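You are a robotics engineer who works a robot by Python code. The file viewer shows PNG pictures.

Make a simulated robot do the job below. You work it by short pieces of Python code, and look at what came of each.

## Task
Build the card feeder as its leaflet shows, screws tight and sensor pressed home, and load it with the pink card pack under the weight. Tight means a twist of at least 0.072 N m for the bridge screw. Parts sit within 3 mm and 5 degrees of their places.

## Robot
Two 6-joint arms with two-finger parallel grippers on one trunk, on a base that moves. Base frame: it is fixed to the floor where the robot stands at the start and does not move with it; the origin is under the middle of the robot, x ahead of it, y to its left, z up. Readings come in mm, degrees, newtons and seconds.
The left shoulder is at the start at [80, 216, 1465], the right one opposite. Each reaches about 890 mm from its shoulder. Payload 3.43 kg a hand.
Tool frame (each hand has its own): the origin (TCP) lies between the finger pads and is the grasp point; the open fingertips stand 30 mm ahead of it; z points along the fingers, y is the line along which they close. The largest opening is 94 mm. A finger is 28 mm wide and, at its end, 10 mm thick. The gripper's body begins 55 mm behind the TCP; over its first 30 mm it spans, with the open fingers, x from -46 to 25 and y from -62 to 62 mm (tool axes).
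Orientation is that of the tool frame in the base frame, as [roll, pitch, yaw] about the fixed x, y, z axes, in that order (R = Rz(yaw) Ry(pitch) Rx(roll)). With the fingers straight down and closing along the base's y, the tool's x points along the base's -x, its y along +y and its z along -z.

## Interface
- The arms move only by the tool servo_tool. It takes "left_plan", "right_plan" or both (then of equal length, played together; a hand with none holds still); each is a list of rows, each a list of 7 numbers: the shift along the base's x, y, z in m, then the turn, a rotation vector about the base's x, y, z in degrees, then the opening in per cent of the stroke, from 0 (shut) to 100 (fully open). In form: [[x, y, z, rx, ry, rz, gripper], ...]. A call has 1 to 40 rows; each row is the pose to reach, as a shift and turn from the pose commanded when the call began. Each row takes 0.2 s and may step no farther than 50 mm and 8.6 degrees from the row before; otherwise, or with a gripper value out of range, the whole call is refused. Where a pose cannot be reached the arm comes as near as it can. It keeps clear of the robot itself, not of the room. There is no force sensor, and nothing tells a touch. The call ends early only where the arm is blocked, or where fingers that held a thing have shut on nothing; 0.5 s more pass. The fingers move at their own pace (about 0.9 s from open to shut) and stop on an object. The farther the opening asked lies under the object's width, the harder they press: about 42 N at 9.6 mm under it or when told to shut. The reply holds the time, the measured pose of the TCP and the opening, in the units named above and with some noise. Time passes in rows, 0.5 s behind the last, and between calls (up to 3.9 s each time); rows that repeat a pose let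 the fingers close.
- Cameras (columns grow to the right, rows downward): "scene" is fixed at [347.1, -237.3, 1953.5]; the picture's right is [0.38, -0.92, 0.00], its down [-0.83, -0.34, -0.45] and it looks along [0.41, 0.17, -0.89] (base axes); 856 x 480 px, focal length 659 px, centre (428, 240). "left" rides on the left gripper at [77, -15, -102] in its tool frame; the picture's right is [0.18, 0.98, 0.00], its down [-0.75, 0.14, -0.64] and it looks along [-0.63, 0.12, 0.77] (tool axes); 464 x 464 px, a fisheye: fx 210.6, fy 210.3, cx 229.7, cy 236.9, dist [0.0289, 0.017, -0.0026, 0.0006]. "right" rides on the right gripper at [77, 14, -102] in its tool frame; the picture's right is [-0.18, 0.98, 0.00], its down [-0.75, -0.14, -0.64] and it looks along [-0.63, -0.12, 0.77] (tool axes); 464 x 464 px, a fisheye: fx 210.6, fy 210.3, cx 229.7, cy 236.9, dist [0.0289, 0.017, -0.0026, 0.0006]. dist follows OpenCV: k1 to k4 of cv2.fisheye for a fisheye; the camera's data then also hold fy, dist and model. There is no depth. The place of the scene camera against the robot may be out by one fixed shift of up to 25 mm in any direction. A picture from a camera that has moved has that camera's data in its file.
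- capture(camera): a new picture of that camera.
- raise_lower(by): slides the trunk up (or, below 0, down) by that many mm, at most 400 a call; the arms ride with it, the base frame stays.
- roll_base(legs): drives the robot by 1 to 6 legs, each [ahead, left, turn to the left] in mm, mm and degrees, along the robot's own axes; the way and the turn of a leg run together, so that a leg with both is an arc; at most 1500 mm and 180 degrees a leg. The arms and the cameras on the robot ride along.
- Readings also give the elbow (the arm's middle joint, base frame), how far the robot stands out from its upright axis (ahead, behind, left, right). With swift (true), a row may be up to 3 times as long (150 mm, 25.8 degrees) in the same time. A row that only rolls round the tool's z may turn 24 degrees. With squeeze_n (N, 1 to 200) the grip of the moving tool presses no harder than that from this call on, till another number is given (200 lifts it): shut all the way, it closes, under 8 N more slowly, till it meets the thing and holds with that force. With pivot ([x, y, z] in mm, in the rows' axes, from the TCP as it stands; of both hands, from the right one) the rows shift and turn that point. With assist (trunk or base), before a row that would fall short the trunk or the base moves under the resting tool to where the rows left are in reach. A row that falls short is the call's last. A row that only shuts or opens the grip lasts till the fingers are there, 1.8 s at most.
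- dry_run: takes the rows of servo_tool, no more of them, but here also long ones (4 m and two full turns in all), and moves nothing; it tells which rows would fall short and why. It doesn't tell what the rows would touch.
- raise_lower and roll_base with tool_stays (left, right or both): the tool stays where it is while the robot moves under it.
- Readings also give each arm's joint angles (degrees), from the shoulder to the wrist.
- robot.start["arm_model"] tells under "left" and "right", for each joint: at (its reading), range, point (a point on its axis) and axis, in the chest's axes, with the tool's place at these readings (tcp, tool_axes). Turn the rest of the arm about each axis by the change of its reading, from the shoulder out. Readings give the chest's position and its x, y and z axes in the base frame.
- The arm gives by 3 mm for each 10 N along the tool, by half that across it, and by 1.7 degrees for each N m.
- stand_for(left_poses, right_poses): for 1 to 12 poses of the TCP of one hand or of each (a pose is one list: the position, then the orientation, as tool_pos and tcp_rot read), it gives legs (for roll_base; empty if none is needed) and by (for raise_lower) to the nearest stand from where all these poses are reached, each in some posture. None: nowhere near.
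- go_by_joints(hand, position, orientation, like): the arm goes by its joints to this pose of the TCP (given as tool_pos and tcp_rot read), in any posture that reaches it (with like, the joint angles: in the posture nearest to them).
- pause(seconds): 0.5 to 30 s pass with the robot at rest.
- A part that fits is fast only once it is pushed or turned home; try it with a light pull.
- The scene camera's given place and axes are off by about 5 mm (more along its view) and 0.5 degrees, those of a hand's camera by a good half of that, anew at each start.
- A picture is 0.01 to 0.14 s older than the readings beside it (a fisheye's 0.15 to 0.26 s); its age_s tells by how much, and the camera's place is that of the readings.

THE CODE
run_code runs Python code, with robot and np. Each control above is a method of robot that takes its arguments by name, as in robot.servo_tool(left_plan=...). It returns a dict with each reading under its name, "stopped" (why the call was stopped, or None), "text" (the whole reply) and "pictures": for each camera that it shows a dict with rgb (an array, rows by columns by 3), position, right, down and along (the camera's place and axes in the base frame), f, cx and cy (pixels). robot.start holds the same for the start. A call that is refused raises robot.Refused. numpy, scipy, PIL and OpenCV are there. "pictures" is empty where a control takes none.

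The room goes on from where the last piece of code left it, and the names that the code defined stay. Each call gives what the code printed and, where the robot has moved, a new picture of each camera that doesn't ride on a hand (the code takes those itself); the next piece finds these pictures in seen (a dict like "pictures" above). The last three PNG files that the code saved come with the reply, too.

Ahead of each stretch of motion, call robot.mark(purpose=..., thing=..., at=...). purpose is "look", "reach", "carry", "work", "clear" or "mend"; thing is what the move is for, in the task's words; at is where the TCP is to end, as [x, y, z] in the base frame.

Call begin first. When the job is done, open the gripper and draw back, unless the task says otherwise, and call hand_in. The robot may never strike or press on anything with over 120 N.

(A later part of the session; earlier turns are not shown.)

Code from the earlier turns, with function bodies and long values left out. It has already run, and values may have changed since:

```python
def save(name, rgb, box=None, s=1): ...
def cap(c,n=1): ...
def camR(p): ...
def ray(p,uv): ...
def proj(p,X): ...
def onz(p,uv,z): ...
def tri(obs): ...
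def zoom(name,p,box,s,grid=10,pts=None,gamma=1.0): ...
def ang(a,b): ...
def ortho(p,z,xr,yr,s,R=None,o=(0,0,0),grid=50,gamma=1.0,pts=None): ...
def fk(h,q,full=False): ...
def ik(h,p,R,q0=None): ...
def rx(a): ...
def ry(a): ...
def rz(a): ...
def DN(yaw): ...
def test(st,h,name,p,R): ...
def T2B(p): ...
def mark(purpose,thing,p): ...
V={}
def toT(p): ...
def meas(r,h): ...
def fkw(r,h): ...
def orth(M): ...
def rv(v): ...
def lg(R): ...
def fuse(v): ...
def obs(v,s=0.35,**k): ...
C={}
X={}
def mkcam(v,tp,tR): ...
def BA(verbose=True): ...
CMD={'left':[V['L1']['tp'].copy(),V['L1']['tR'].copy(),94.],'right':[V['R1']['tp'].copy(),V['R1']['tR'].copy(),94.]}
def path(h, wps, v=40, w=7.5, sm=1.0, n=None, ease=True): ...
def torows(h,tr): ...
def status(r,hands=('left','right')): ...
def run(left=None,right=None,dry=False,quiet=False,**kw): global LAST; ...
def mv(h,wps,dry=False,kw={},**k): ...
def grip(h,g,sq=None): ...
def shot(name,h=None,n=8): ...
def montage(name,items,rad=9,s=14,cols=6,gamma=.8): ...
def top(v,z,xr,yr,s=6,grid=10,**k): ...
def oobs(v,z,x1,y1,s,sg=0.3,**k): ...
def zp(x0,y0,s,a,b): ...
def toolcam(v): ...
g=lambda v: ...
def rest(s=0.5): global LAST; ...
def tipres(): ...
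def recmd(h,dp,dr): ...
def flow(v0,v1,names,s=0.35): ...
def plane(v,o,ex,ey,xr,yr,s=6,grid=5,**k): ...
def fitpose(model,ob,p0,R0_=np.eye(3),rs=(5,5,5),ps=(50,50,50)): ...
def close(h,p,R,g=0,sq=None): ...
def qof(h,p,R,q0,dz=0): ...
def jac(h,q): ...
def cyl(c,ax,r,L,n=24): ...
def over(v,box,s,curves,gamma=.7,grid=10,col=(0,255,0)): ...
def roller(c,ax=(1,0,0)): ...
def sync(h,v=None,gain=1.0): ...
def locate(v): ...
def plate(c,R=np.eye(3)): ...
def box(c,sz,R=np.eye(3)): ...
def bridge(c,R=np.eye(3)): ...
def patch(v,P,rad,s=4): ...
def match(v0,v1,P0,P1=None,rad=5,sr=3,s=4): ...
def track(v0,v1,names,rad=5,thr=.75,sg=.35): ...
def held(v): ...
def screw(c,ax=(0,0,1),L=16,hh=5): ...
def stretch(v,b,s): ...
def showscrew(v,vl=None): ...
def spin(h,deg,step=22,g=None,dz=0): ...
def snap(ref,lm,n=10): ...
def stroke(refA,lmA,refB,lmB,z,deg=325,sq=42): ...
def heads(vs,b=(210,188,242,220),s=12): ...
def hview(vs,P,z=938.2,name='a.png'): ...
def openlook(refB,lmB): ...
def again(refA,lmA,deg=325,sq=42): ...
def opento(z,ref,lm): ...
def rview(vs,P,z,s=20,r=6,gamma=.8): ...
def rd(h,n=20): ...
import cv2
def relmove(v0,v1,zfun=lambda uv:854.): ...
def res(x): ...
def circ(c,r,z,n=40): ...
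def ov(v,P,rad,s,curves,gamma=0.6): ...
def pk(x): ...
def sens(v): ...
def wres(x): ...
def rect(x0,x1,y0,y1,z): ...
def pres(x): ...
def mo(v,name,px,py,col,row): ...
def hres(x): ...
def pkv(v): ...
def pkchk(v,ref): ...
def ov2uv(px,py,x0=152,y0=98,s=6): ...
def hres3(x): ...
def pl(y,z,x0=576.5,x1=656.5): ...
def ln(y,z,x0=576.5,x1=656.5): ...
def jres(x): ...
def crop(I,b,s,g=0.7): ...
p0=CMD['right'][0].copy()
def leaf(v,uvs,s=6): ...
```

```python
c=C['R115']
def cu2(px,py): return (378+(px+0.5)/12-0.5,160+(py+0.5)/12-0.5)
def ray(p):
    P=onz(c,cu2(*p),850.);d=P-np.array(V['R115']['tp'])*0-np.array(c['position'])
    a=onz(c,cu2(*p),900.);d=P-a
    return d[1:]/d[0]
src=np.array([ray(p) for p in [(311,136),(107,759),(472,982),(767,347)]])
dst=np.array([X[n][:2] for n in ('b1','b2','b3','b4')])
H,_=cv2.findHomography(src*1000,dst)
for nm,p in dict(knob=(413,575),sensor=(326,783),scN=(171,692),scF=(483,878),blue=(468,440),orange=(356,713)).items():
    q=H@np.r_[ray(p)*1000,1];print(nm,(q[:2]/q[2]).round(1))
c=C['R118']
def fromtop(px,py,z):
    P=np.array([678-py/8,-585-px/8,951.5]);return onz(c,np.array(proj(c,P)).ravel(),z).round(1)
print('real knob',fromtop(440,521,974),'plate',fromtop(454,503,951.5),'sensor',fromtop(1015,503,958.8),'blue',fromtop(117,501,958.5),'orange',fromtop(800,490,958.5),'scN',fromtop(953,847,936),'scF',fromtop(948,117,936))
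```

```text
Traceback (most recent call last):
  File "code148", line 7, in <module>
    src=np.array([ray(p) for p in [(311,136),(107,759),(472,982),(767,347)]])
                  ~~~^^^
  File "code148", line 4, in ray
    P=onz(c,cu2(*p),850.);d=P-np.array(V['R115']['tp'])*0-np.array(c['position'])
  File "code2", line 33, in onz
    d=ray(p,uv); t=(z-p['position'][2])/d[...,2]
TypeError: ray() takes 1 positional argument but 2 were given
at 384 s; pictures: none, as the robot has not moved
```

```python
def ray(p,uv):
    uv=np.asarray(uv,float)
    x=(uv[...,0]-p['cx'])/p['f'];y=(uv[...,1]-p['cy'])/p.get('fy',p['f'])
    if p.get('dist') is not None:
        k=p['dist'];rd=np.hypot(x,y)+1e-12;th=rd.copy()
        for _ in range(30): th=rd/(1+k[0]*th**2+k[1]*th**4+k[2]*th**6+k[3]*th**8)
        a,b,cc=np.sin(th)*x/rd,np.sin(th)*y/rd,np.cos(th)
    else: a,b,cc=x,y,np.ones_like(x)
    d=np.multiply.outer(a,p['right'])+np.multiply.outer(b,p['down'])+np.multiply.outer(cc,p['along'])
    return d/np.linalg.norm(d,axis=-1,keepdims=True)
c=C['R115']
print(onz(c,np.array(proj(c,X['b4'])).ravel(),X['b4'][2]),X['b4'])
def lr(p):
    d=ray(C['R115'],cu2(*p));return d[1:]/d[0]
src=np.array([lr(p) for p in [(311,136),(107,759),(472,982),(767,347)]])
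dst=np.array([X[n][:2] for n in ('b1','b2','b3','b4')])
Hm,_=cv2.findHomography(src*1000,dst)
for nm,p in dict(knob=(413,575),sensor=(326,783),scN=(171,692),scF=(483,878),blue=(468,440),orange=(356,713)).items():
    q=Hm@np.r_[lr(p)*1000,1];print(nm,(q[:2]/q[2]).round(1))
c=C['R118']
def fromtop(px,py,z):
    P=np.array([678-py/8,-585-px/8,951.5]);return onz(c,np.array(proj(c,P)).ravel(),z).round(1)
print('real knob',fromtop(440,521,974),'plate',fromtop(454,503,951.5),'sensor',fromtop(1015,503,958.8),'blue',fromtop(117,501,958.5),'orange',fromtop(800,490,958.5),'scN',fromtop(953,847,936),'scF',fromtop(948,117,936))
```

```text
[ 676.92 -547.96  861.54] [ 676.92 -547.96  861.54]
knob [ 616.7 -642.9]
sensor [ 616.9 -709.2]
scN [ 566.1 -708.9]
scF [ 667.1 -709.2]
blue [ 617.3 -603.1]
orange [ 616.8 -686.1]
real knob [ 615.1 -641.6  974. ] plate [ 615.1 -641.7  951.5] sensor [ 615.8 -709.2  958.8] blue [ 616.  -601.8  958.5] orange [ 617.3 -683.6  958.5] scN [ 566.8 -709.   936. ] scF [ 666.5 -708.3  936. ]
at 384 s; pictures: none, as the robot has not moved
```

```python
mark('clear','card feeder',(600,-890,1018))
mv('right',[((600,-890,1018),None,62,35)])
rest()
shot('L119',n=12);shot('R119',n=6)
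save('a.png',np.hstack([V['L119']['rgb'],V['R119']['rgb']]),None,2)
a=np.asarray(V['L118']['f32'],np.float32)[120:270,0:150];b=np.asarray(V['L119']['f32'],np.float32)[120:270,0:150]
print(np.abs(a-b).mean(),np.percentile(np.abs(a-b),99.5))
save('b.png',np.hstack([crop(V['L118']['f32'],(0,120,150,270),5),crop(V['L119']['f32'],(0,120,150,270),5)]),None,1)
```

```text
t 385.7 rows 7
  right cmd [ 600. -890. 1018.] err [-2.    2.37 -0.4 ] [ 0.  -0.   0.2] gap 61.4 q [29.1, 2.0, 0.0, 110.7, 0.0, -112.6, 59.9] chest 1494.7
L119 fused-cmd [ 0.7  -0.33 -1.34] [-0.16 -0.08  0.26]
R119 fused-cmd [-1.2   2.01 -0.8 ] [-0.08 -0.04  0.2 ]
3.6599505 16.333344
at 386 s; pictures: scene, a.png, b.png
```

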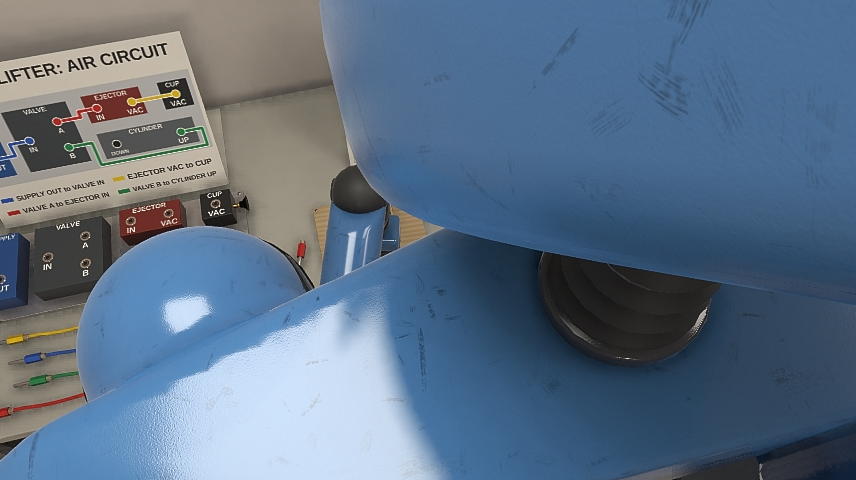

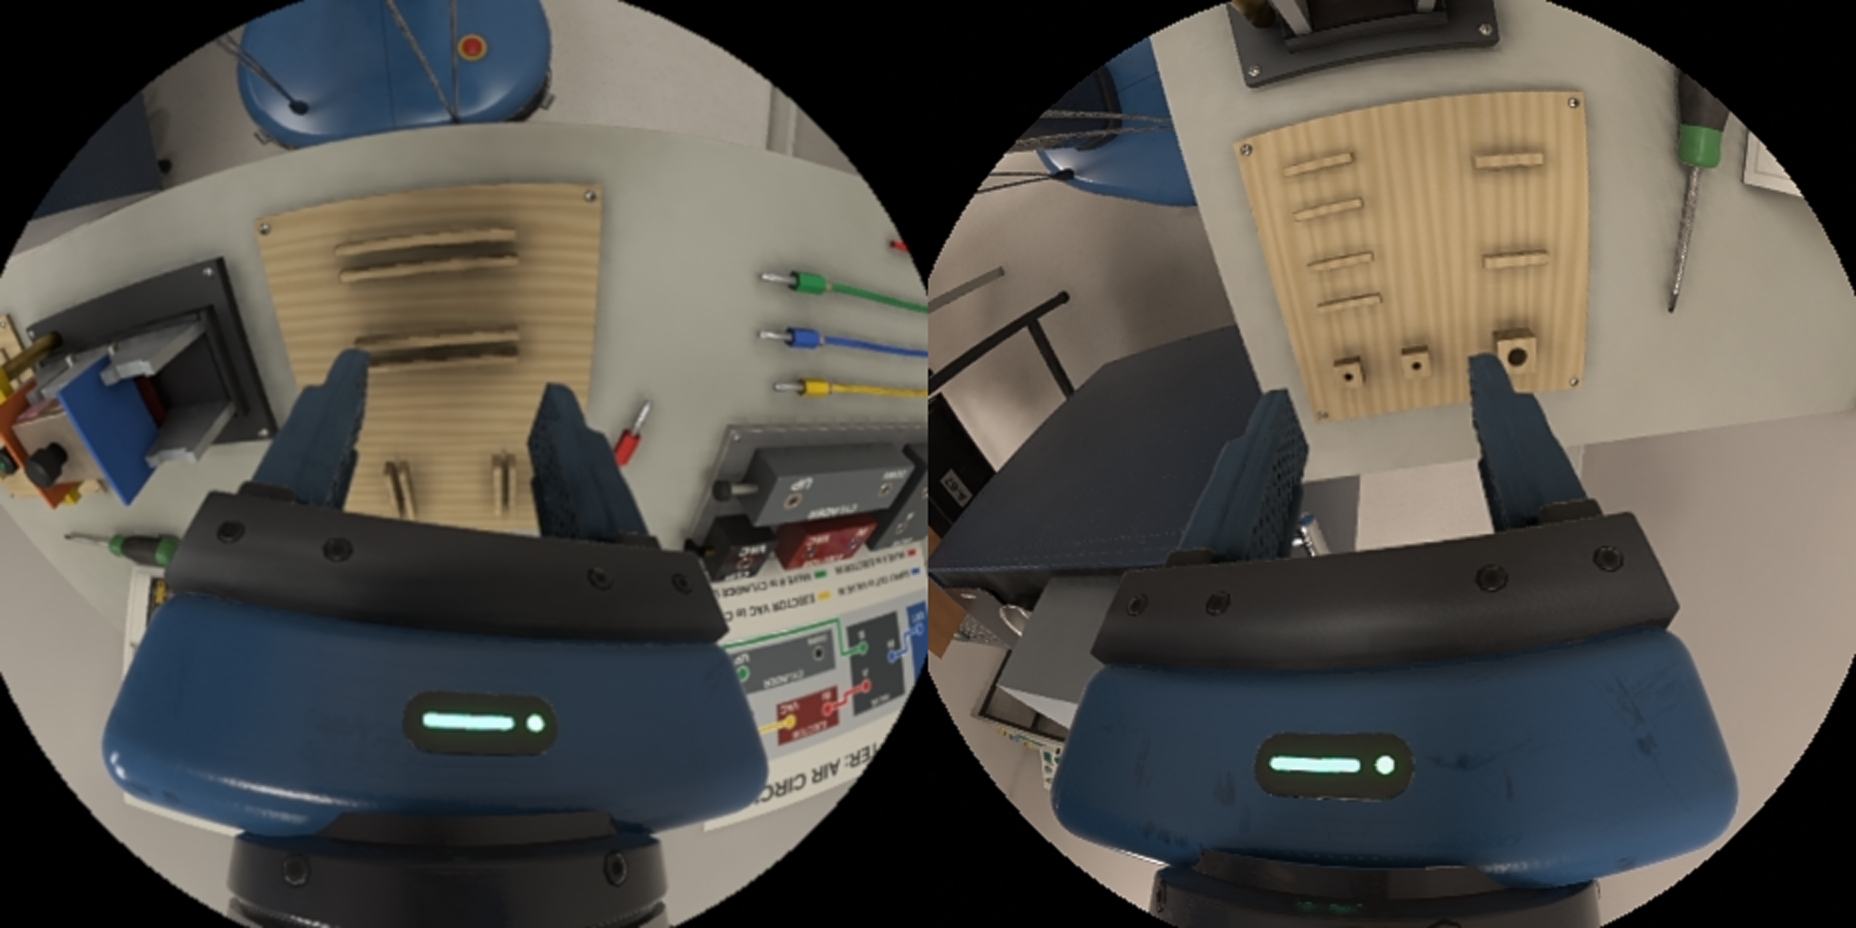

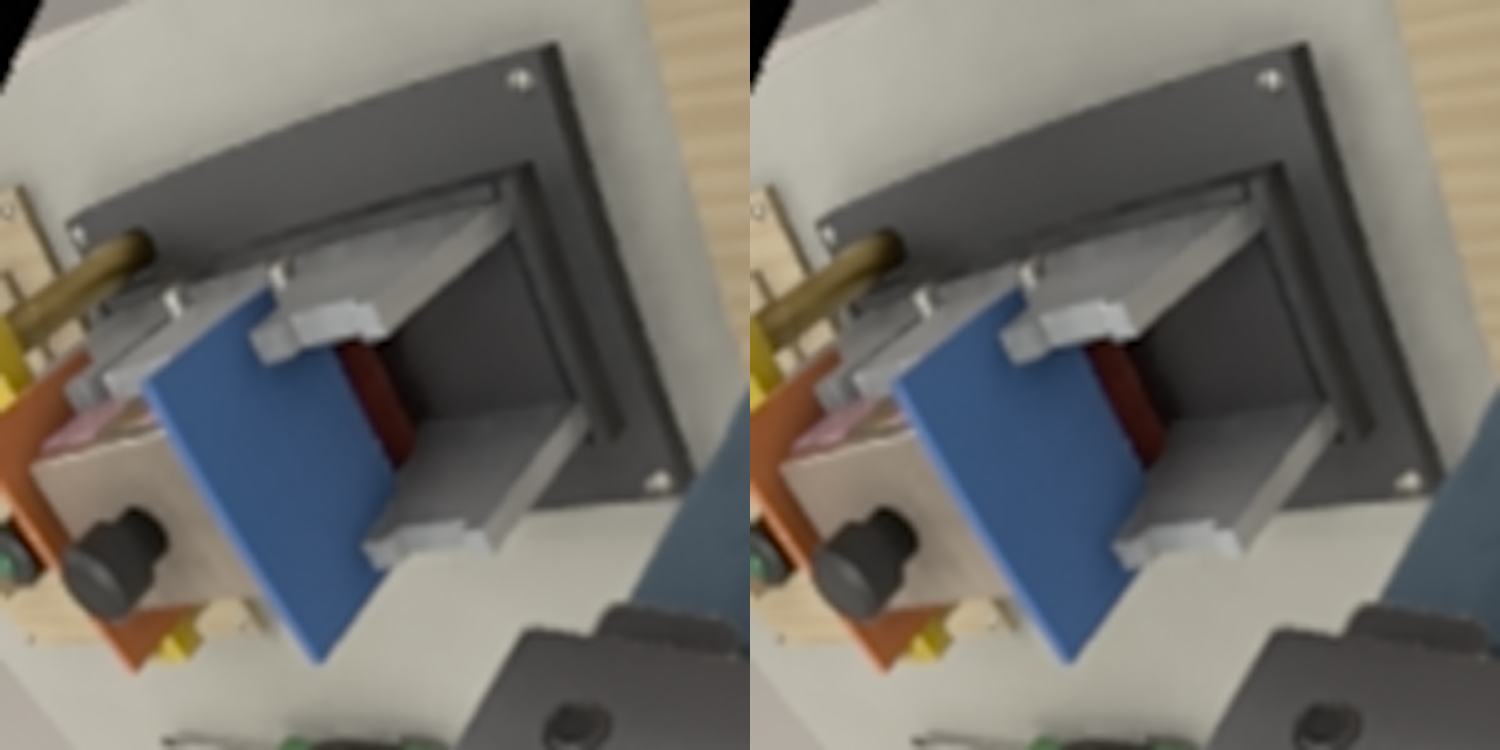

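Request:
hand_in()

```text
Handed in.
```

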